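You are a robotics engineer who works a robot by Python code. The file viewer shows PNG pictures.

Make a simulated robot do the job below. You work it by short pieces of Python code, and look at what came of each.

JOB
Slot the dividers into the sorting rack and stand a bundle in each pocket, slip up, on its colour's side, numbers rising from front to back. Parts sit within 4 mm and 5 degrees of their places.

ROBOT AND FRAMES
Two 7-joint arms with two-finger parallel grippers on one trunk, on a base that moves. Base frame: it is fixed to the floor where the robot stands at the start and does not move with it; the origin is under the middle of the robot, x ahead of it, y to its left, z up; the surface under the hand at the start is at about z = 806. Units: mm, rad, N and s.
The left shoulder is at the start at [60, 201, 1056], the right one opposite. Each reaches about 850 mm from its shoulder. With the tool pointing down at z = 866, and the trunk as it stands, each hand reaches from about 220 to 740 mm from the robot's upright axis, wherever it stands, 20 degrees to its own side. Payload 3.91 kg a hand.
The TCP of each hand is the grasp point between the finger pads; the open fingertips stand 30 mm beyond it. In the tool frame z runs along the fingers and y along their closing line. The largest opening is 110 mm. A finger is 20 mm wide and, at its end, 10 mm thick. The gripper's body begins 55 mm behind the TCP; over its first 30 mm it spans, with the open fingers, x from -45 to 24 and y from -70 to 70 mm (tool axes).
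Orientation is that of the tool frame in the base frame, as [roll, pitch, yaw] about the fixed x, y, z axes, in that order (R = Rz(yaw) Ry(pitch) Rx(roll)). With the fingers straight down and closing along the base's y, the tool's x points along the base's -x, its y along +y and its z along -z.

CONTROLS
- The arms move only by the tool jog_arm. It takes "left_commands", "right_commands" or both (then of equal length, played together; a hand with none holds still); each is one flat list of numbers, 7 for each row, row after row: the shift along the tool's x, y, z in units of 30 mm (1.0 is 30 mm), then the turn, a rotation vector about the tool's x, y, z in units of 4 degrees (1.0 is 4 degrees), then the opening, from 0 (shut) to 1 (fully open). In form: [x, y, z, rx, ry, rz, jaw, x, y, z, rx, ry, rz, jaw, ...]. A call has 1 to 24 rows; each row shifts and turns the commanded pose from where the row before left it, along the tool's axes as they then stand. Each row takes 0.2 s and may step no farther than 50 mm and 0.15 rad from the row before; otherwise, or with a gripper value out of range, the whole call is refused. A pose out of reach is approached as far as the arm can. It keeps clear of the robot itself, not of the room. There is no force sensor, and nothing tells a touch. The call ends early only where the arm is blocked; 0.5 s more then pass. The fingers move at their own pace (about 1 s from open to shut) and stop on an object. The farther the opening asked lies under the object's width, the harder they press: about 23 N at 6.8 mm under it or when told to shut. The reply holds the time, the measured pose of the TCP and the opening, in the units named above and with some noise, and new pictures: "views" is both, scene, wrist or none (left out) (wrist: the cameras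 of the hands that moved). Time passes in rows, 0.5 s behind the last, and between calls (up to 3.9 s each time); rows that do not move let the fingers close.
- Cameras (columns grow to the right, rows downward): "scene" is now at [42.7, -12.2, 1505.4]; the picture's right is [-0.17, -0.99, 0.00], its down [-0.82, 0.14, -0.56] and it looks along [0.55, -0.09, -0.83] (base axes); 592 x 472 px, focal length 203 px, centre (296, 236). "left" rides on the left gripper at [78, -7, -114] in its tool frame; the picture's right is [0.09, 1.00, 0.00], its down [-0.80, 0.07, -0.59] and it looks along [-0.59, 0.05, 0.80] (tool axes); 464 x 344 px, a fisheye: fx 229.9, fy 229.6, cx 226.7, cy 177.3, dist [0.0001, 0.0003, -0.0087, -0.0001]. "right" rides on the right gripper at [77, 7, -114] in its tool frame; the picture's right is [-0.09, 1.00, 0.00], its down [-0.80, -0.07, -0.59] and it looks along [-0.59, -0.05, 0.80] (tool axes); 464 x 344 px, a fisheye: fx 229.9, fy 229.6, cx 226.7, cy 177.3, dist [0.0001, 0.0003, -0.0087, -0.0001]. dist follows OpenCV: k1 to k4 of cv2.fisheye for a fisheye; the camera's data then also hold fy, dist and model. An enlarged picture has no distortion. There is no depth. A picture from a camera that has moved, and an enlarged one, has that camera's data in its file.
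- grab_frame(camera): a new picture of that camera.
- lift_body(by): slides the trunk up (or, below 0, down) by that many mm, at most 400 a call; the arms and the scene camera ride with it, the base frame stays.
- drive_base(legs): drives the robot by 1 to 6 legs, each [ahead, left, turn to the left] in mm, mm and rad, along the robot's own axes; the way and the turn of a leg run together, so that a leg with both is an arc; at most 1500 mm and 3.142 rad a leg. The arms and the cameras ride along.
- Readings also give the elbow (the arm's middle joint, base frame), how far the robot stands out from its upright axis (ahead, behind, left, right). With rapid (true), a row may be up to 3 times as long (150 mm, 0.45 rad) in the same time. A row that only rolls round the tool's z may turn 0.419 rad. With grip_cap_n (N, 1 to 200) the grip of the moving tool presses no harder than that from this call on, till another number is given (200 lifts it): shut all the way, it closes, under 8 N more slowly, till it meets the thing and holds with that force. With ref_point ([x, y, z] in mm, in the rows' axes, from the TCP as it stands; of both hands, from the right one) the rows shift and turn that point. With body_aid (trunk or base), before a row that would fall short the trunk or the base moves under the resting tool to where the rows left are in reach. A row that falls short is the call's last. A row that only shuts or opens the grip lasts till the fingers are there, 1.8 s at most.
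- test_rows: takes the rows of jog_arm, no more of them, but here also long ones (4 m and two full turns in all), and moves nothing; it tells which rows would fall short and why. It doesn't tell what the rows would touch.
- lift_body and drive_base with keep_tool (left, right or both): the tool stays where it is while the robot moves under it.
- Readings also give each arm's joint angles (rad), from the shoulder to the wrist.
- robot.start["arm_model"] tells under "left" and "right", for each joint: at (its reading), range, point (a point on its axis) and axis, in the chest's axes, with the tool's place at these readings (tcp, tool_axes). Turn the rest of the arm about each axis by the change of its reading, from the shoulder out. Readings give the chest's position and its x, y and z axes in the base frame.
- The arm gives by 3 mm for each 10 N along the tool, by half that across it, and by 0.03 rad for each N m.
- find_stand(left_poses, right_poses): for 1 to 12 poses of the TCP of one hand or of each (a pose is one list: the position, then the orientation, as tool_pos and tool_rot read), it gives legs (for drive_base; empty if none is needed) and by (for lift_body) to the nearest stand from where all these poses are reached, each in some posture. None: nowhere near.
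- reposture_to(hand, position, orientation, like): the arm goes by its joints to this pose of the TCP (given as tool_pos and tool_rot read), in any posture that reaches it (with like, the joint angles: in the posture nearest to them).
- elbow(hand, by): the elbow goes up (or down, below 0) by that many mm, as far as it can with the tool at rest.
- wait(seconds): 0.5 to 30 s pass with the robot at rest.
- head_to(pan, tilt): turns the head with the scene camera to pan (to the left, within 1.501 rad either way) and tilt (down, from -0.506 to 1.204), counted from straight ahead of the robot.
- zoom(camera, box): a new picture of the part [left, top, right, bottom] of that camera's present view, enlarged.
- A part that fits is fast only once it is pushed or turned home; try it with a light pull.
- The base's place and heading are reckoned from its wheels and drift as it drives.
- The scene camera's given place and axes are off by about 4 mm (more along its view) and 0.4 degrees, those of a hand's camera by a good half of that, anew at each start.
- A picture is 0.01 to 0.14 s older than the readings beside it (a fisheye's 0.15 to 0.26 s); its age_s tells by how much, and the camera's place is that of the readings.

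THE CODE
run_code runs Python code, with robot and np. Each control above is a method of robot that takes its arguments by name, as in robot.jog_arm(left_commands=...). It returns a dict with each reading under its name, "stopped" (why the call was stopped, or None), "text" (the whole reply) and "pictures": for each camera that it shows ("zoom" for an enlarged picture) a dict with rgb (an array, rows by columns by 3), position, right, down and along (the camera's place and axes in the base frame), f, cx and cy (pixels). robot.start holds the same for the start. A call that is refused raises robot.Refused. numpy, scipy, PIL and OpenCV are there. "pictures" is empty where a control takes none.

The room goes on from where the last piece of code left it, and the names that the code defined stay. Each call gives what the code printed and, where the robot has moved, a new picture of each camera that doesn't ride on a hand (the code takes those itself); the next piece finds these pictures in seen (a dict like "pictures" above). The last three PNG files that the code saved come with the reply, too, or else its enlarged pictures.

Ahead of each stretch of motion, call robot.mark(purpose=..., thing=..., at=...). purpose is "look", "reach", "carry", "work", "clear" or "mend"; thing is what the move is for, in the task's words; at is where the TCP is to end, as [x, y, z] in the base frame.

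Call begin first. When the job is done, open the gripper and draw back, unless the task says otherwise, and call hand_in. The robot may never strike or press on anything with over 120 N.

Request:
begin()

```text
The code runs in /workdir/runs/start0.
time: 0.0
left_tool_pos: [414.7, 161.4, 1115.1]
left_tool_rot: [-3.141, 0.001, 3.142]
left_opening: 110.0
left_joint angles: [-0.38, 0.234, -0.038, 1.639, -0.325, 1.398, 0.421]
left_elbow: [133.5, 286.6, 1374.7]
right_tool_pos: [405.9, -185.1, 1151.9]
right_tool_rot: [-3.14, -0.001, 3.139]
right_opening: 110.2
right_joint angles: [-0.141, 0.173, 0.227, 1.583, -0.365, 1.524, 0.408]
right_elbow: [120.6, -307.3, 1374.2]
trunk travel left (down, up): [-500.0, 90.0]
robot x, y, heading: [2.1, -0.2, -0.001]
stands out: [465.0, 287.0, 357.0, 381.0]
chest position: [2.1, 0.4, 1055.7]
chest axes: [[1.0, 0.0, -0.0015], [0.0, 1.0, 0.0001], [0.0015, -0.0001, 1.0]]
head pan, tilt: [-0.169, 0.981]
at 0 s; pictures: scene
```

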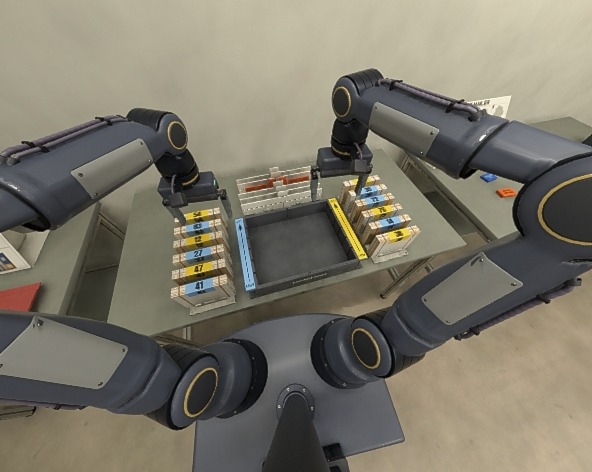

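```python
from PIL import Image
import cv2, json
print(robot.start.keys())
print(robot.start['text'] if 'text' in robot.start else '')
def save(p,name,s=1):
    im=Image.fromarray(p['rgb'])
    if s!=1: im=im.resize((int(im.width*s),int(im.height*s)),Image.LANCZOS)
    im.save(name)
z1=robot.zoom(camera='scene',box=[215,150,385,310])
p=z1['pictures']['zoom']; print({k:v for k,v in p.items() if k!='rgb'},p['rgb'].shape)
save(p,'z1.png')
z2=robot.zoom(camera='scene',box=[150,190,260,320]); save(z2['pictures']['zoom'],'z2.png')
z3=robot.zoom(camera='scene',box=[325,160,435,275]); save(z3['pictures']['zoom'],'z3.png')
print(robot.start['arm_model'])
```

```text
dict_keys(['stopped', 'text', 'time', 'left_tool_pos', 'left_tool_rot', 'left_opening', 'left_joint angles', 'left_elbow', 'right_tool_pos', 'right_tool_rot', 'right_opening', 'right_joint angles', 'right_elbow', 'trunk travel left (down, up)', 'robot x, y, heading', 'stands out', 'chest position', 'chest axes', 'head pan, tilt', 'pictures', 'arm_model'])
time: 0.0
left_tool_pos: [414.7, 161.4, 1115.1]
left_tool_rot: [-3.141, 0.001, 3.142]
left_opening: 110.0
left_joint angles: [-0.38, 0.234, -0.038, 1.639, -0.325, 1.398, 0.421]
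left_elbow: [133.5, 286.6, 1374.7]
right_tool_pos: [405.9, -185.1, 1151.9]
right_tool_rot: [-3.14, -0.001, 3.139]
right_opening: 110.2
right_joint angles: [-0.141, 0.173, 0.227, 1.583, -0.365, 1.524, 0.408]
right_elbow: [120.6, -307.3, 1374.2]
trunk travel left (down, up): [-500.0, 90.0]
robot x, y, heading: [2.1, -0.2, -0.001]
stands out: [465.0, 287.0, 357.0, 381.0]
chest position: [2.1, 0.4, 1055.7]
chest axes: [[1.0, 0.0, -0.0015], [0.0, 1.0, 0.0001], [0.0015, -0.0001, 1.0]]
head pan, tilt: [-0.169, 0.981]
{'position': array([  42.7,  -12.2, 1505.4]), 'right': array([-1.687e-01, -9.857e-01,  2.000e-04]), 'down': array([-0.8198,  0.1402, -0.5553]), 'along': array([ 0.5473, -0.0938, -0.8317]), 'f': 599.2, 'cx': 284.2, 'cy': 253.7, 'age_s': 0.031} (472, 592, 3)
{'left': {'at': [-0.38013, 0.2344, -0.03787, 1.63921, -0.32515, 1.39871, 0.41993], 'range': [[-2.25147, 2.25147], [-1.46608, 2.05949], [-2.56563, 2.56563], [0.03491, 2.6529], [-2.86234, 2.86234], [-2.00713, 2.00713], [-3.00197, 3.00197]], 'point': [[58.7, 146.3, -150.9], [58.5, 201.5, 0.3], [80.2, 227.1, 96.0], [130.9, 286.9, 319.2], [220.8, 246.8, 302.3], [411.7, 161.6, 266.4], [411.8, 161.6, 196.4]], 'axis': [[-0.0014, 0.343, 0.9394], [0.3715, 0.8723, -0.318], [-0.2143, -0.2527, -0.9435], [0.337, 0.8875, -0.3142], [-0.9, 0.4017, 0.1693], [0.4077, 0.9131, 0.0007], [-0.0021, 0.0002, 1.0]], 'slides': [False, False, False, False, False, False, False], 'tcp': [412.1, 161.5, 61.4], 'tool_axes': [[-1.0, -0.0001, -0.0021], [-0.0001, 1.0, -0.0002], [0.0021, -0.0002, -1.0]]}, 'right': {'at': [-0.1405, 0.17349, 0.22637, 1.58232, -0.36512, 1.52367, 0.40893], 'range': [[-2.25147, 2.25147], [-1.46608, 2.05949], [-2.56563, 2.56563], [0.03491, 2.6529], [-2.86234, 2.86234], [-2.00713, 2.00713], [-3.00197, 3.00197]], 'point': [[58.7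, -146.1, -150.9], [58.5, -201.3, 0.3], [75.6, -233.3, 95.0], [115.7, -307.8, 316.0], [207.3, -268.2, 311.5], [401.9, -184.2, 301.9], [402.0, -184.1, 231.9]], 'axis': [[0.0014, 0.3428, -0.9394], [-0.1406, 0.9301, 0.3392], [0.1695, -0.315, 0.9339], [-0.3559, 0.8641, 0.356], [0.917, 0.3963, -0.0451], [-0.3967, 0.918, -0.0006], [0.0021, 0.0002, -1.0]], 'slides': [False, False, False, False, False, False, False], 'tcp': [402.3, -184.1, 96.9], 'tool_axes': [[-1.0, 0.001, -0.0021], [0.001, 1.0, 0.0002], [0.0021, 0.0002, -1.0]]}}
at 0 s; pictures: z1.png, z2.png, z3.png
```

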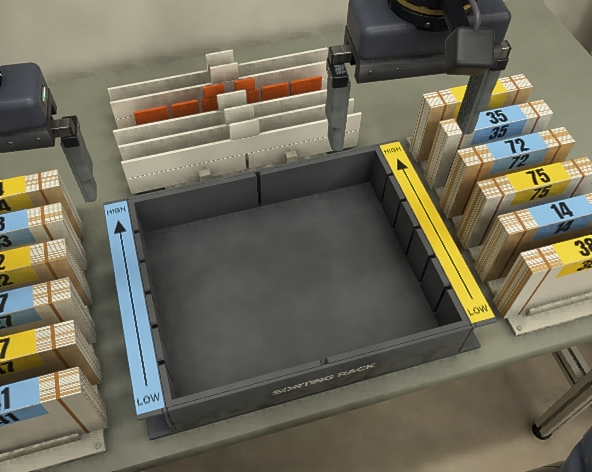

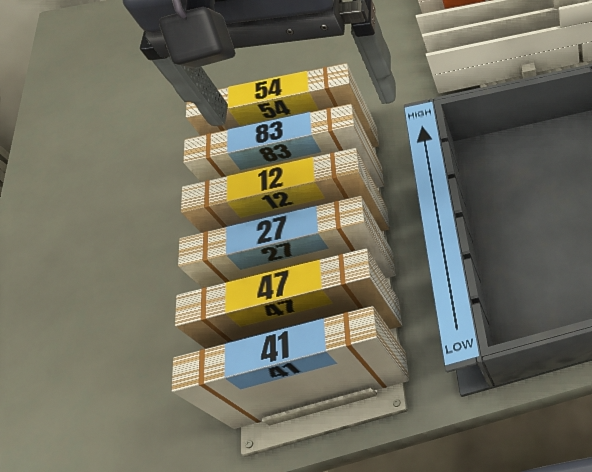

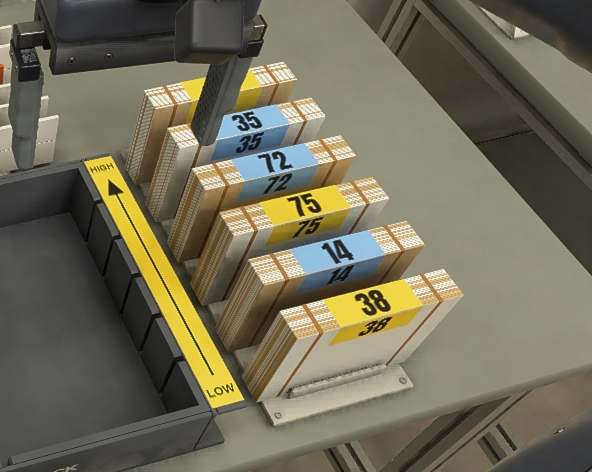

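```python
z4=robot.zoom(camera='scene',box=[230,155,330,225]); save(z4['pictures']['zoom'],'z1.png',1.7)
L0=robot.grab_frame(camera='left')['pictures']['left']; save(L0,'l.png',2)
R0=robot.grab_frame(camera='right')['pictures']['right']; save(R0,'r.png',2)
for p in (L0,R0): print({k:v for k,v in p.items() if k!='rgb'})
S0=robot.start['pictures']['scene']
print({k:v for k,v in S0.items() if k!='rgb'})
```

```text
{'position': array([ 339.3,  154.3, 1228.6]), 'right': array([-8.740e-02,  9.962e-01, -8.000e-04]), 'down': array([0.8014, 0.0708, 0.5939]), 'along': array([ 0.5917,  0.0513, -0.8045]), 'f': 229.9, 'cx': 226.7, 'cy': 177.3, 'fy': 229.6, 'dist': array([ 0.0001,  0.0003, -0.0087, -0.0001]), 'model': 'fisheye', 'age_s': 0.223}
{'position': array([ 327.7, -178.2, 1264.9]), 'right': array([8.780e-02, 9.961e-01, 5.000e-04]), 'down': array([ 0.8016, -0.0709,  0.5937]), 'along': array([ 0.5914, -0.0517, -0.8047]), 'f': 229.9, 'cx': 226.7, 'cy': 177.3, 'fy': 229.6, 'dist': array([ 0.0001,  0.0003, -0.0087, -0.0001]), 'model': 'fisheye', 'age_s': 0.227}
{'position': array([  42.7,  -12.2, 1505.4]), 'right': array([-1.687e-01, -9.857e-01,  2.000e-04]), 'down': array([-0.8198,  0.1402, -0.5553]), 'along': array([ 0.5473, -0.0938, -0.8317]), 'f': 203.1, 'cx': 296.0, 'cy': 236.0, 'age_s': 0.031}
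at 0 s; pictures: z1.png, l.png, r.png
```

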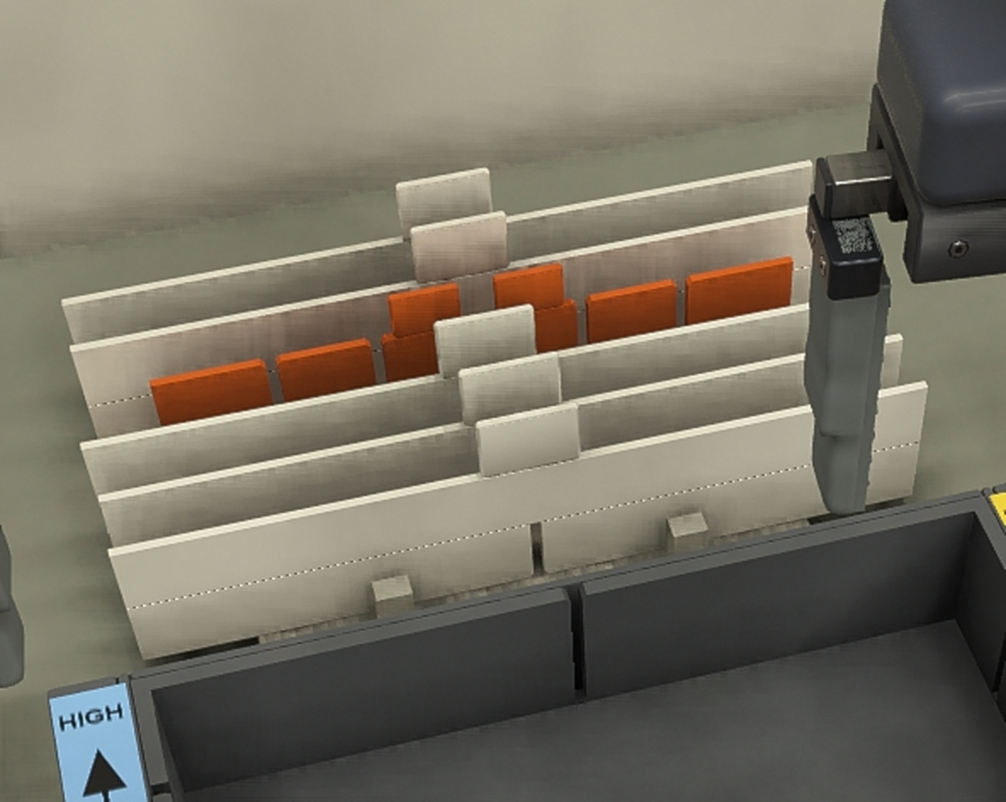

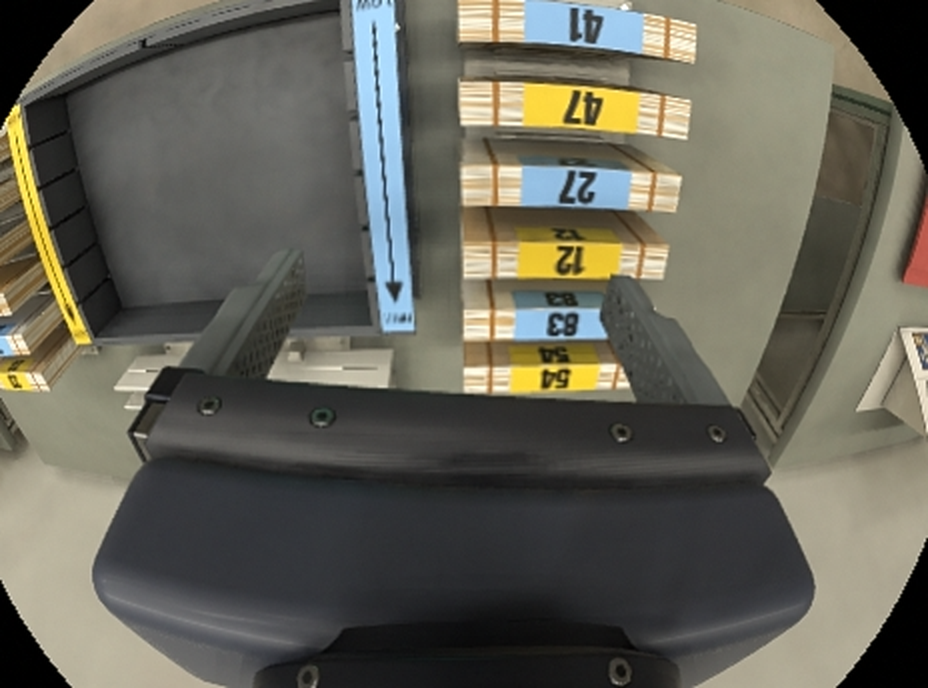

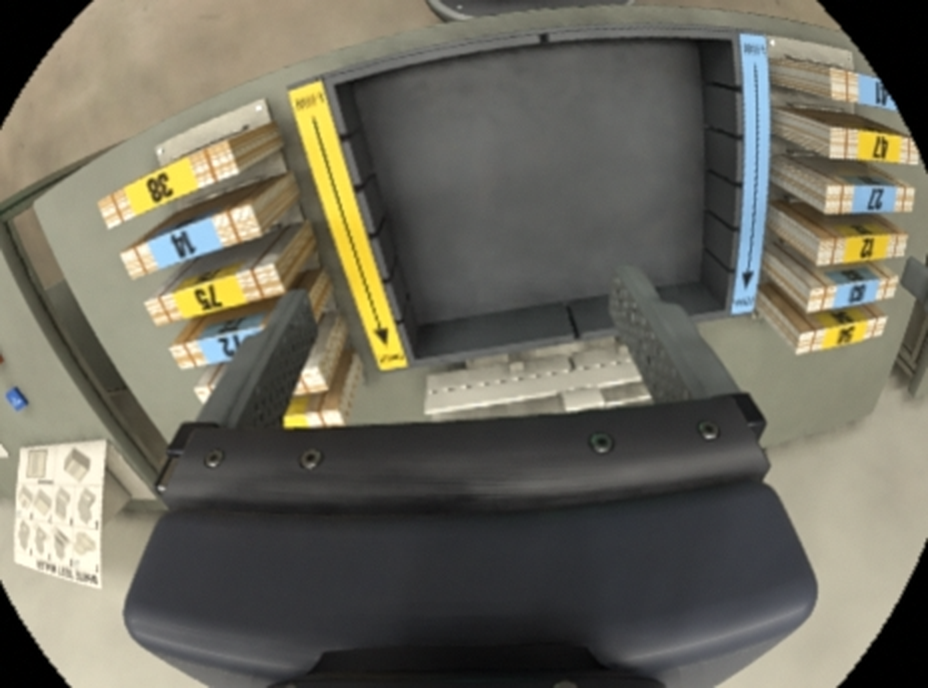

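```python
from scipy.spatial.transform import Rotation as Rot
def ray(p,u,v):
    if p.get('model')=='fisheye':
        K=np.array([[p['f'],0,p['cx']],[0,p['fy'],p['cy']],[0,0,1.]])
        x=(u-p['cx'])/p['f']; y=(v-p['cy'])/p['fy']
        td=np.hypot(x,y); th=td; k=p['dist']
        for _ in range(10):
            f=th*(1+k[0]*th**2+k[1]*th**4+k[2]*th**6+k[3]*th**8)-td
            df=1+3*k[0]*th**2+5*k[1]*th**4+7*k[2]*th**6+9*k[3]*th**8
            th-=f/df
        s=np.sin(th)/max(td,1e-9); d=np.array([x*s,y*s,np.cos(th)])
    else:
        d=np.array([(u-p['cx'])/p['f'],(v-p['cy'])/p.get('fy',p['f']),1.])
    w=d[0]*np.array(p['right'])+d[1]*np.array(p['down'])+d[2]*np.array(p['along'])
    return w/np.linalg.norm(w)
def onz(p,u,v,z):
    d=ray(p,u,v); o=np.array(p['position']); return o+d*(z-o[2])/d[2]
def proj(p,P):
    P=np.asarray(P,float); q=P-np.array(p['position'])
    x=q@np.array(p['right']); y=q@np.array(p['down']); z=q@np.array(p['along'])
    if p.get('model')=='fisheye':
        r=np.hypot(x,y); th=np.arctan2(r,z); k=p['dist']
        td=th*(1+k[0]*th**2+k[1]*th**4+k[2]*th**6+k[3]*th**8)
        s=td/np.maximum(r,1e-9)
        return np.stack([p['cx']+p['f']*x*s,p['cy']+p['fy']*y*s],-1)
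    return np.stack([p['cx']+p['f']*x/z,p['cy']+p.get('fy',p['f'])*y/z],-1)
def tri(obs):
    A=np.zeros((3,3)); b=np.zeros(3)
    for p,u,v in obs:
        d=ray(p,u,v); M=np.eye(3)-np.outer(d,d); A+=M; b+=M@np.array(p['position'])
    X=np.linalg.solve(A,b)
    res=[np.linalg.norm(np.cross(X-np.array(p['position']),ray(p,u,v))) for p,u,v in obs]
    return X,np.round(res,1)
def zoom(cam,box):
    return robot.zoom(camera=cam,box=[float(b) for b in box])['pictures']['zoom']
def zoomat(cam,P,w,base):
    u,v=proj(base,P); H,W=base['rgb'].shape[:2]; h=w*H/W
    l=min(max(u-w/2,0),W-w); t=min(max(v-h/2,0),H-h)
    return zoom(cam,[l,t,l+w,t+h])
Za=zoom('scene',[228,195,327,274]); save(Za,'z1.png',2)
Zb=zoom('scene',[280,185,379,264]); save(Zb,'z2.png',2)
Zc=zoom('scene',[235,230,334,309]); save(Zc,'z3.png',2)
Zd=zoom('scene',[285,220,384,299])
for z in (Za,Zb,Zc): print({k:v for k,v in z.items() if k!='rgb'})
```

```text
{'position': array([  42.7,  -12.2, 1505.4]), 'right': array([-1.687e-01, -9.857e-01,  2.000e-04]), 'down': array([-0.8198,  0.1402, -0.5553]), 'along': array([ 0.5473, -0.0938, -0.8317]), 'f': 1213.6, 'cx': 406.5, 'cy': 245.0, 'age_s': 0.031}
{'position': array([  42.7,  -12.2, 1505.4]), 'right': array([-1.687e-01, -9.857e-01,  2.000e-04]), 'down': array([-0.8198,  0.1402, -0.5553]), 'along': array([ 0.5473, -0.0938, -0.8317]), 'f': 1213.6, 'cx': 95.8, 'cy': 304.7, 'age_s': 0.031}
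{'position': array([  42.7,  -12.2, 1505.4]), 'right': array([-1.687e-01, -9.857e-01,  2.000e-04]), 'down': array([-0.8198,  0.1402, -0.5553]), 'along': array([ 0.5473, -0.0938, -0.8317]), 'f': 1213.6, 'cx': 364.7, 'cy': 35.8, 'age_s': 0.031}
at 0 s; pictures: z1.png, z2.png, z3.png
```

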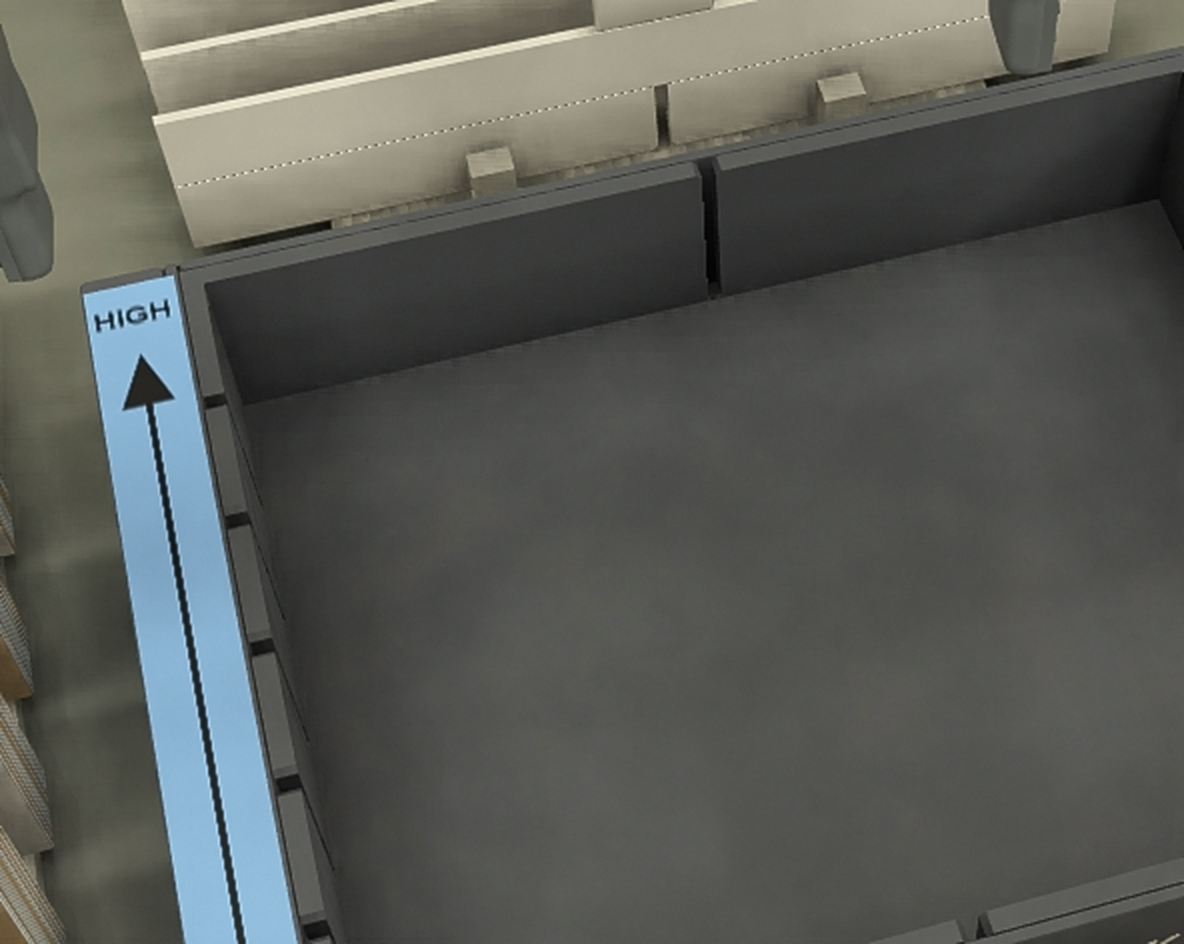

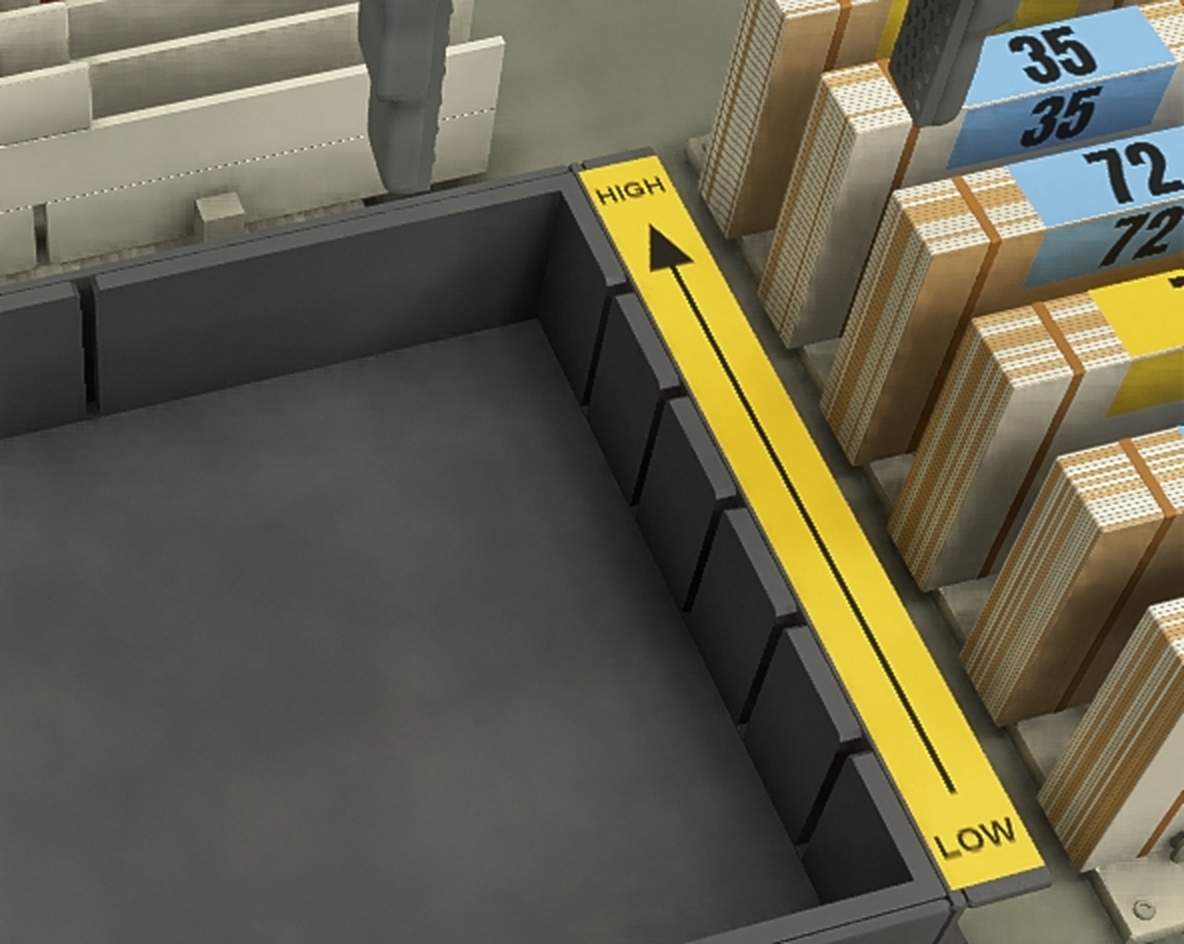

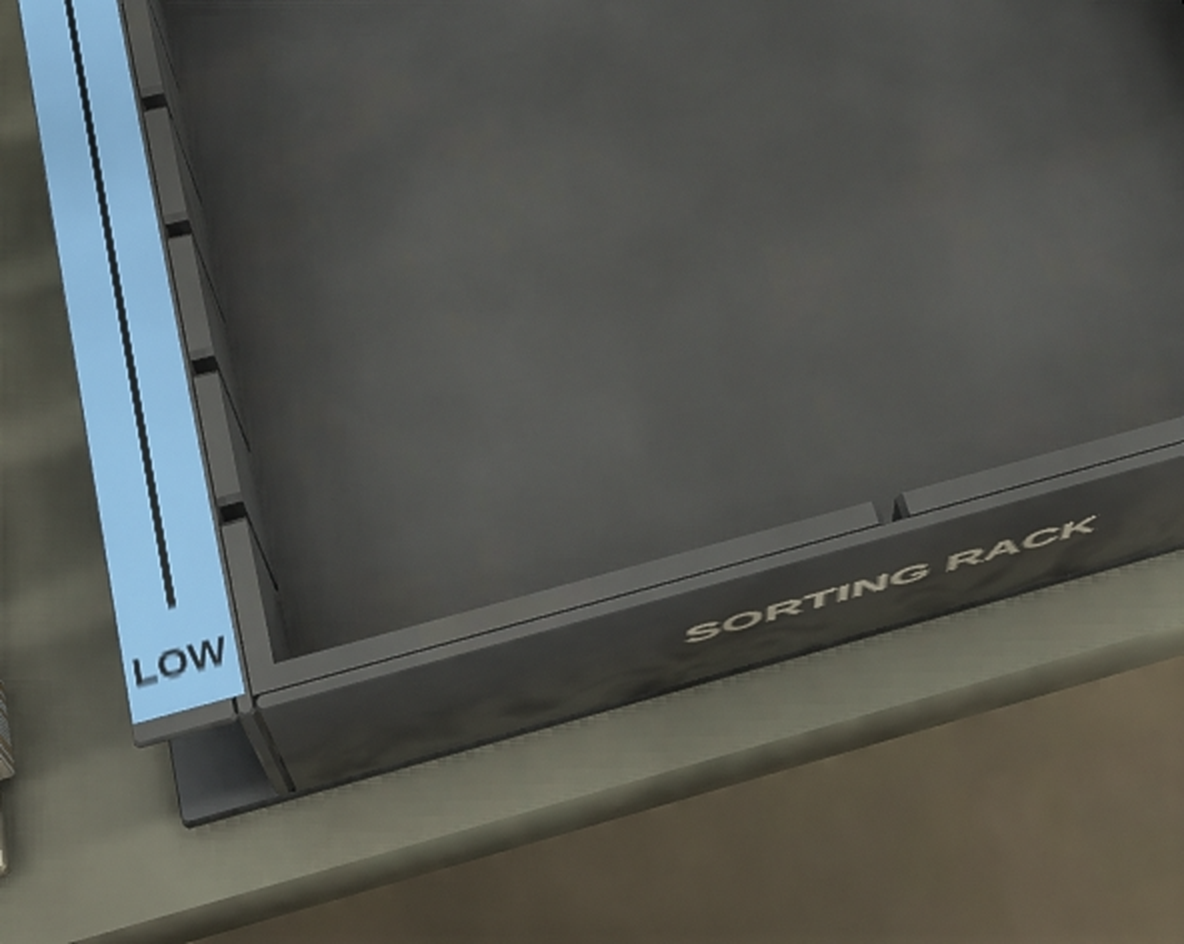

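```python
RA=zoom('right',[135,0,395,193]); save(RA,'z1.png',2.5)
LA=zoom('left',[0,0,240,178]); save(LA,'z2.png',2.5)
for z in (RA,LA): print({k:v for k,v in z.items() if k!='rgb'},z['rgb'].shape)
```

```text
{'position': array([ 327.7, -178.2, 1264.9]), 'right': array([8.780e-02, 9.961e-01, 5.000e-04]), 'down': array([ 0.8016, -0.0709,  0.5937]), 'along': array([ 0.5914, -0.0517, -0.8047]), 'f': 253.8, 'cx': 138.5, 'cy': 392.7, 'age_s': 0.227} (464, 464, 3)
{'position': array([ 339.3,  154.3, 1228.6]), 'right': array([-8.740e-02,  9.962e-01, -8.000e-04]), 'down': array([0.8014, 0.0708, 0.5939]), 'along': array([ 0.5917,  0.0513, -0.8045]), 'f': 209.2, 'cx': 448.5, 'cy': 448.5, 'age_s': 0.223} (464, 464, 3)
at 0 s; pictures: z1.png, z2.png
```

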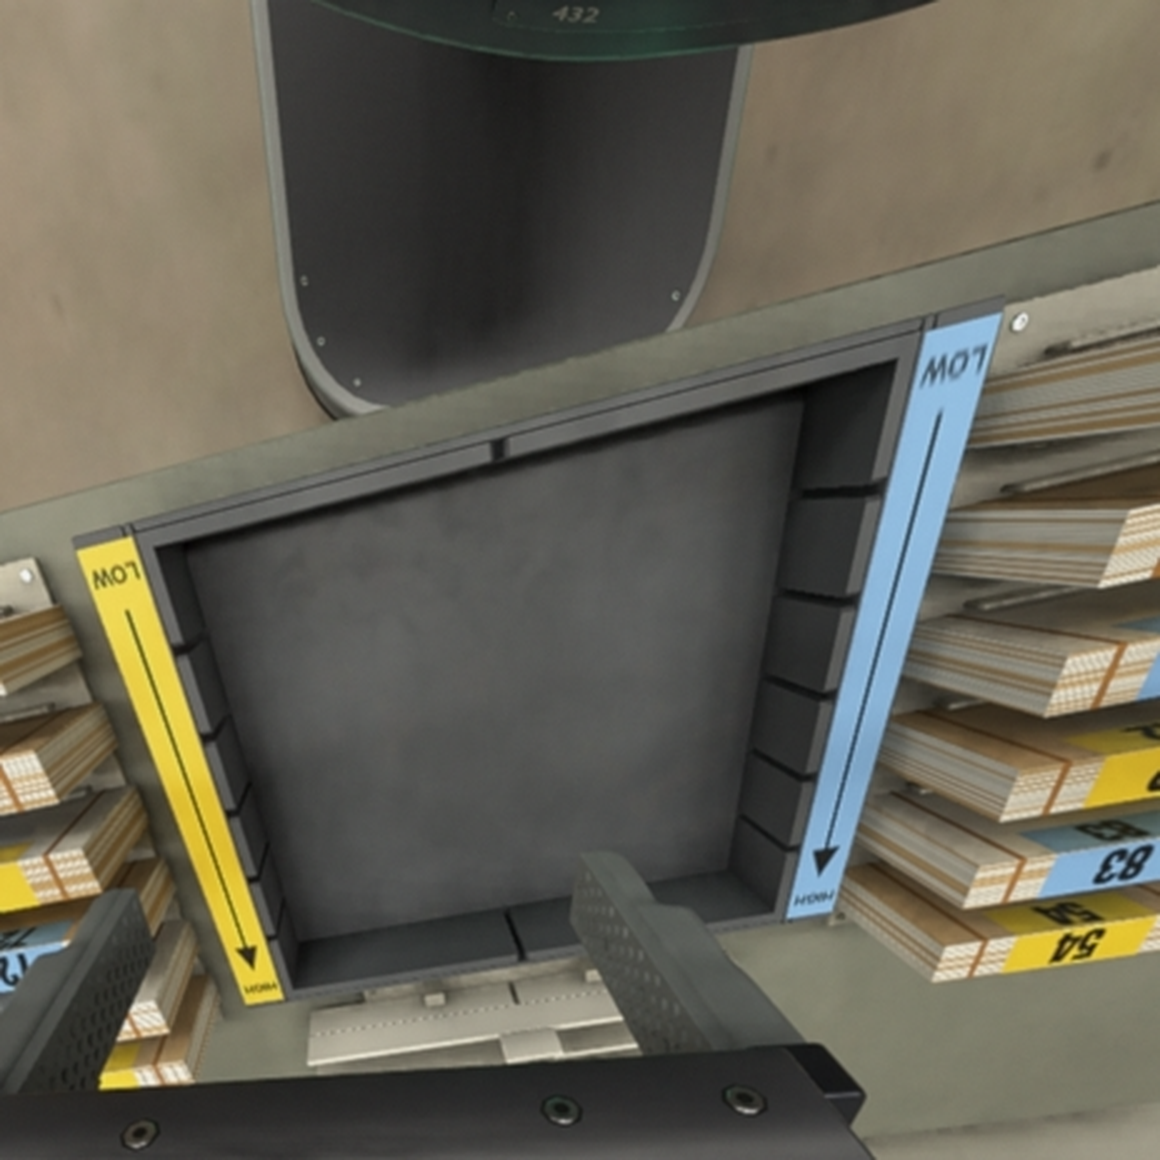

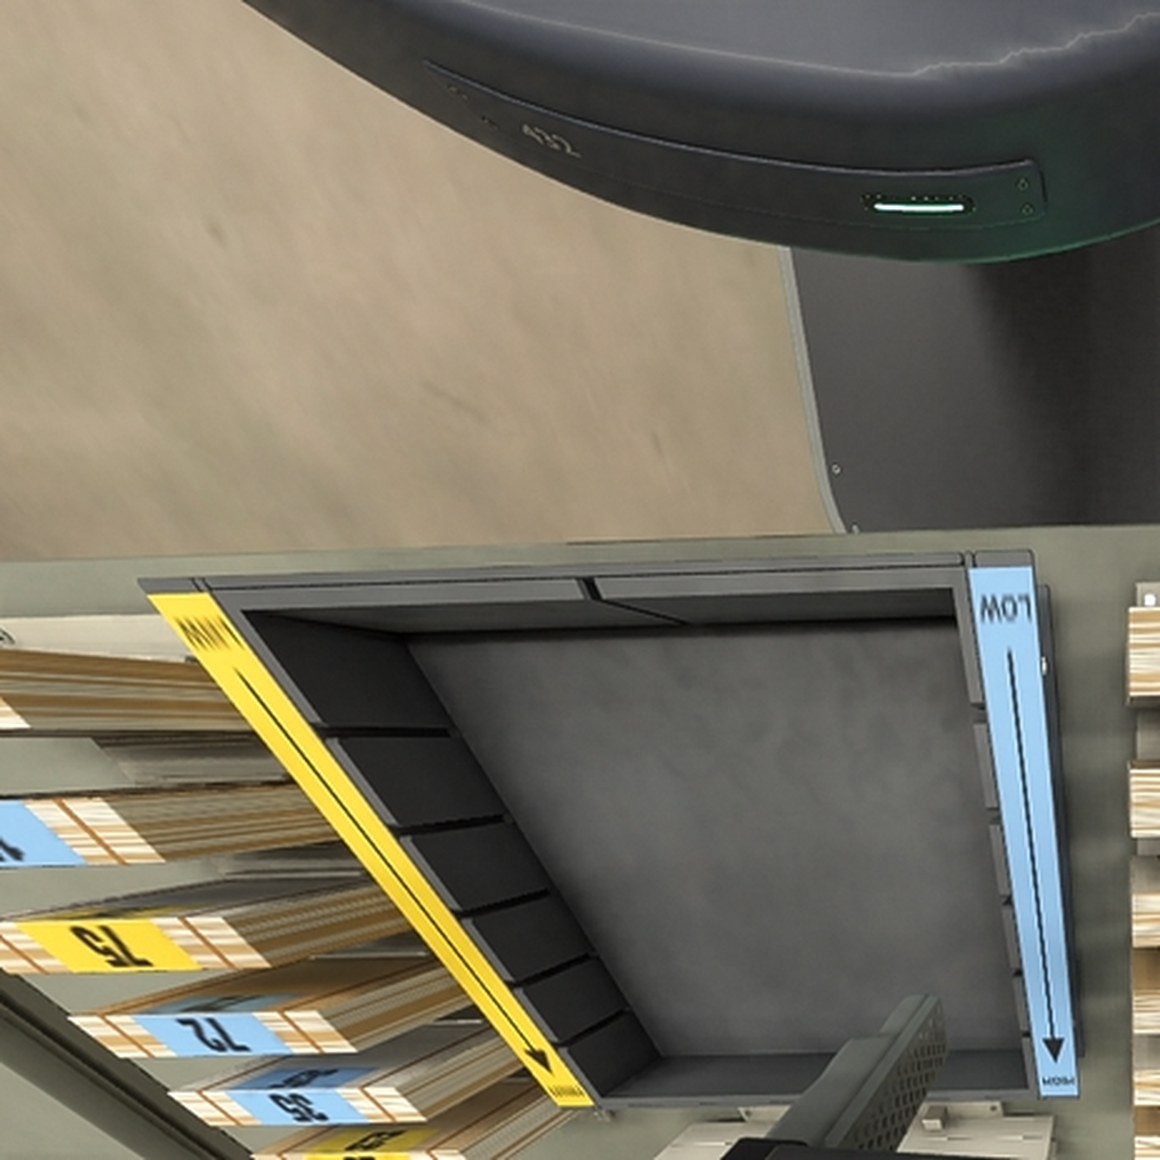

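```python
np.set_printoptions(precision=2,suppress=True,linewidth=150)
def o(p,x,y,s): return (p,x/s,y/s)
F={
'b_far_out':[o(Za,82,293,2),o(RA,832,912,2.5),o(LA,1078,1095,2.5)],
'b_far_in':[o(Za,175,275,2),o(RA,786,919,2.5),o(LA,1040,1096,2.5)],
'b_near_out':[o(Zc,133,723,2),o(RA,1003,312,2.5),o(LA,1032,567,2.5)],
'b_near_in':[o(Zc,243,694,2),o(RA,925,331,2.5),o(LA,969,568,2.5)],
'y_far_in':[o(Zb,580,171,2),o(RA,283,1000,2.5),o(LA,595,1106,2.5)],
'y_far_out':[o(Zb,657,155,2),o(RA,246,1004,2.5),o(LA,558,1107,2.5)],
'y_near_in':[o(Zb,953,890,2),o(RA,133,536,2.5),o(LA,208,593,2.5)],
'y_near_out':[o(Zb,1044,864,2),o(RA,77,549,2.5),o(LA,148,594,2.5)],
}
for k,v in F.items():
    print(k,*tri(v),'| hands',*tri(v[1:]))
```

```text
b_far_out [577.4  140.63 876.38] [2.6 4.3 2.1] | hands [577.54 139.73 878.44] [3.1 3.1]
b_far_in [580.23 110.12 876.74] [3.1 4.3 1.7] | hands [580.51 109.28 878.98] [2.8 2.8]
b_near_out [280.79 107.33 876.14] [1.4 2.5 1.3] | hands [281.73 106.9  878.33] [1.7 1.7]
b_near_in [283.79  77.79 875.28] [1.2 2.4 1.6] | hands [284.53  77.27 876.97] [1.8 1.8]
y_far_in [ 620.38 -252.07  878.02] [3.5 3.9 1.1] | hands [ 621.52 -252.94  879.13] [2.2 2.2]
y_far_out [ 622.09 -280.76  879.16] [3.5 3.  0.8] | hands [ 623.37 -281.9   879.98] [1.3 1.3]
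y_near_in [ 324.55 -284.73  877.22] [1.8 2.8 1.9] | hands [ 325.19 -284.44  878.92] [2.1 2.1]
y_near_out [ 327.6  -313.83  877.47] [1.6 2.6 1.9] | hands [ 327.99 -314.26  878.22] [2.1 2.1]
at 0 s; pictures: none, as the robot has not moved
```

```python
th=np.radians(6.3); U=np.array([np.cos(th),np.sin(th),0]); V=np.array([-np.sin(th),np.cos(th),0]); C=np.array([452.2,-87.2,0])
def RK(u,v,z): return C+u*U+v*V+np.array([0,0,z])
a=zoomat('right',RK(-50,174,860),60,R0); save(a,'z1.png',2)
b=zoomat('left',RK(-50,-174,860),60,L0); save(b,'z2.png',2)
c=zoomat('right',RK(140,0,850),60,R0); save(c,'z3.png',2)
for z in (a,b,c): print({k:v for k,v in z.items() if k!='rgb'},z['rgb'].shape)
```

```text
{'position': array([ 327.7, -178.2, 1264.9]), 'right': array([0.09, 1.  , 0.  ]), 'down': array([ 0.8 , -0.07,  0.59]), 'along': array([ 0.59, -0.05, -0.8 ]), 'f': 870.1, 'cx': -468.1, 'cy': 801.8, 'age_s': 0.227} (464, 464, 3)
{'position': array([ 339.3,  154.3, 1228.6]), 'right': array([-0.09,  1.  , -0.  ]), 'down': array([0.8 , 0.07, 0.59]), 'along': array([ 0.59,  0.05, -0.8 ]), 'f': 513.6, 'cx': 936.3, 'cy': 547.7, 'age_s': 0.223} (464, 464, 3)
{'position': array([ 327.7, -178.2, 1264.9]), 'right': array([0.09, 1.  , 0.  ]), 'down': array([ 0.8 , -0.07,  0.59]), 'along': array([ 0.59, -0.05, -0.8 ]), 'f': 1620.6, 'cx': -210.9, 'cy': 379.7, 'age_s': 0.227} (464, 464, 3)
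at 0 s; pictures: z1.png, z2.png, z3.png
```

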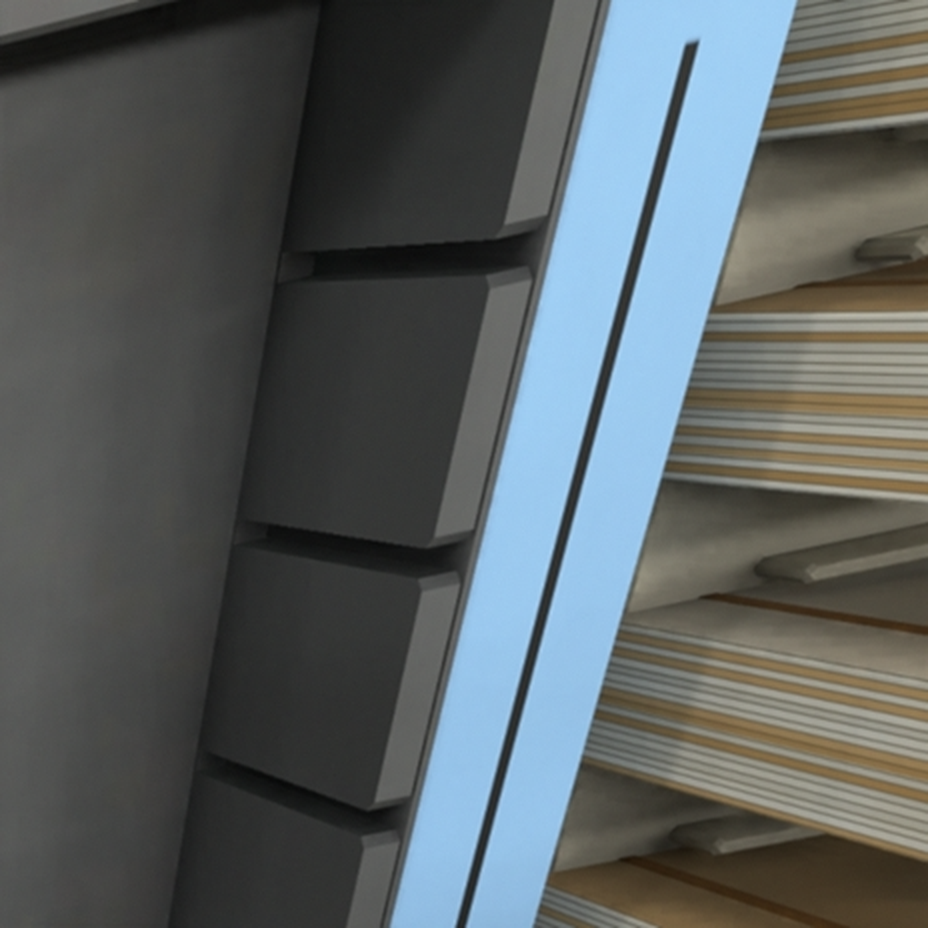

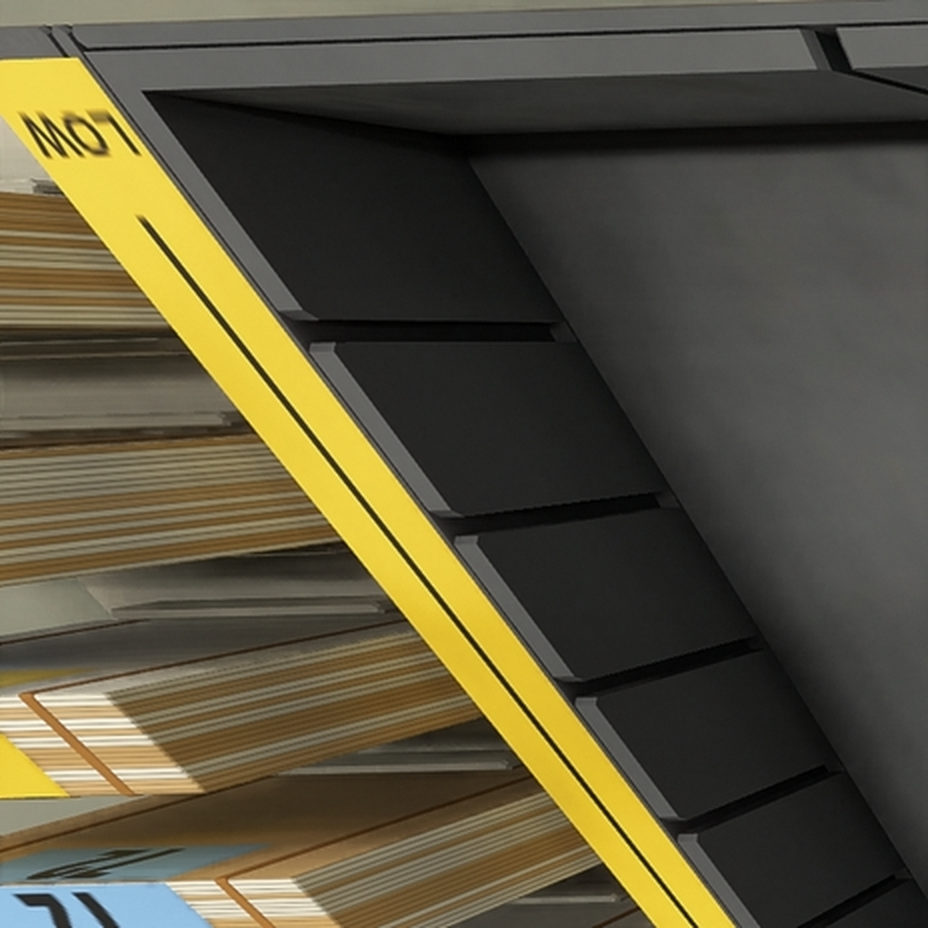

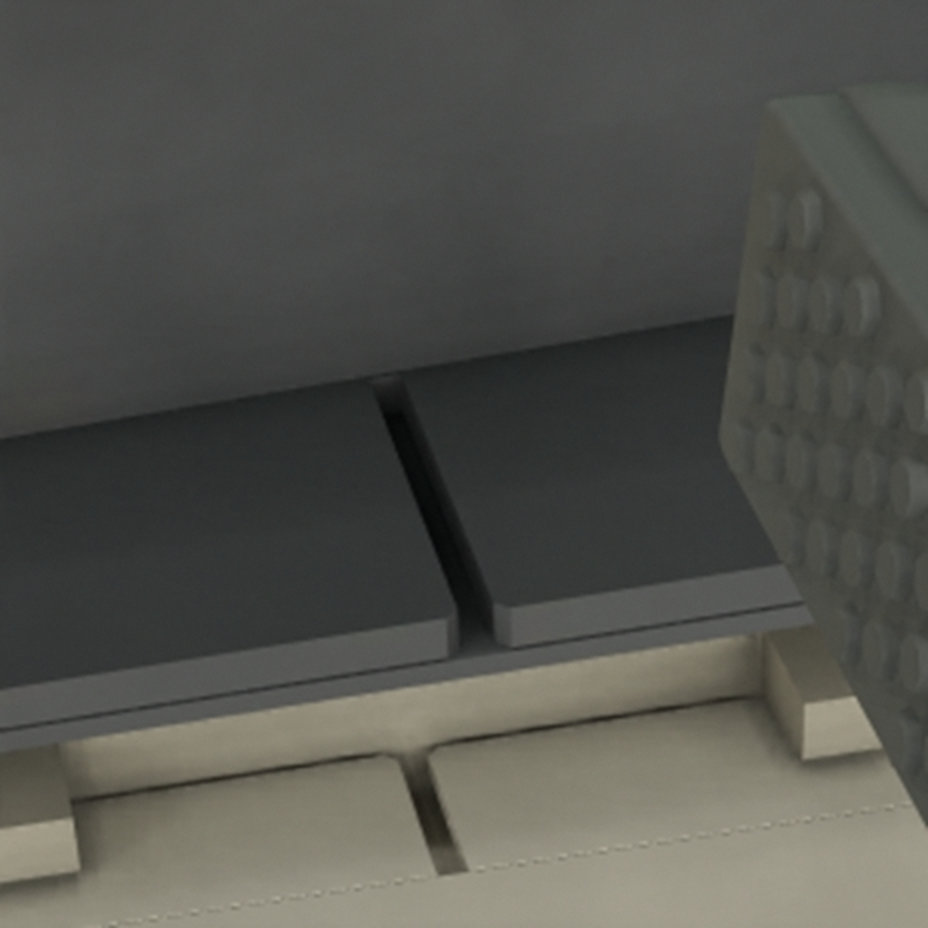

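```python
Da=zoom('scene',[228,150,327,229]); save(Da,'z1.png',2.4)
Db=zoom('right',[200,160,290,220]); save(Db,'z2.png',2.4)
Dc=zoom('left',[120,150,210,215]); save(Dc,'z3.png',2.4)
for z in (Da,Db,Dc): print({k:v for k,v in z.items() if k!='rgb'},z['rgb'].shape)
```

```text
{'position': array([  42.7,  -12.2, 1505.4]), 'right': array([-0.17, -0.99,  0.  ]), 'down': array([-0.82,  0.14, -0.56]), 'along': array([ 0.55, -0.09, -0.83]), 'f': 1213.6, 'cx': 406.5, 'cy': 513.8, 'age_s': 0.031} (472, 592, 3)
{'position': array([ 327.7, -178.2, 1264.9]), 'right': array([0.09, 1.  , 0.  ]), 'down': array([ 0.8 , -0.07,  0.59]), 'along': array([ 0.59, -0.05, -0.8 ]), 'f': 1149.1, 'cx': 135.5, 'cy': 165.3, 'age_s': 0.227} (464, 464, 3)
{'position': array([ 339.3,  154.3, 1228.6]), 'right': array([-0.09,  1.  , -0.  ]), 'down': array([0.8 , 0.07, 0.59]), 'along': array([ 0.59,  0.05, -0.8 ]), 'f': 1073.2, 'cx': 542.2, 'cy': 204.8, 'age_s': 0.223} (464, 464, 3)
at 0 s; pictures: z1.png, z2.png, z3.png
```

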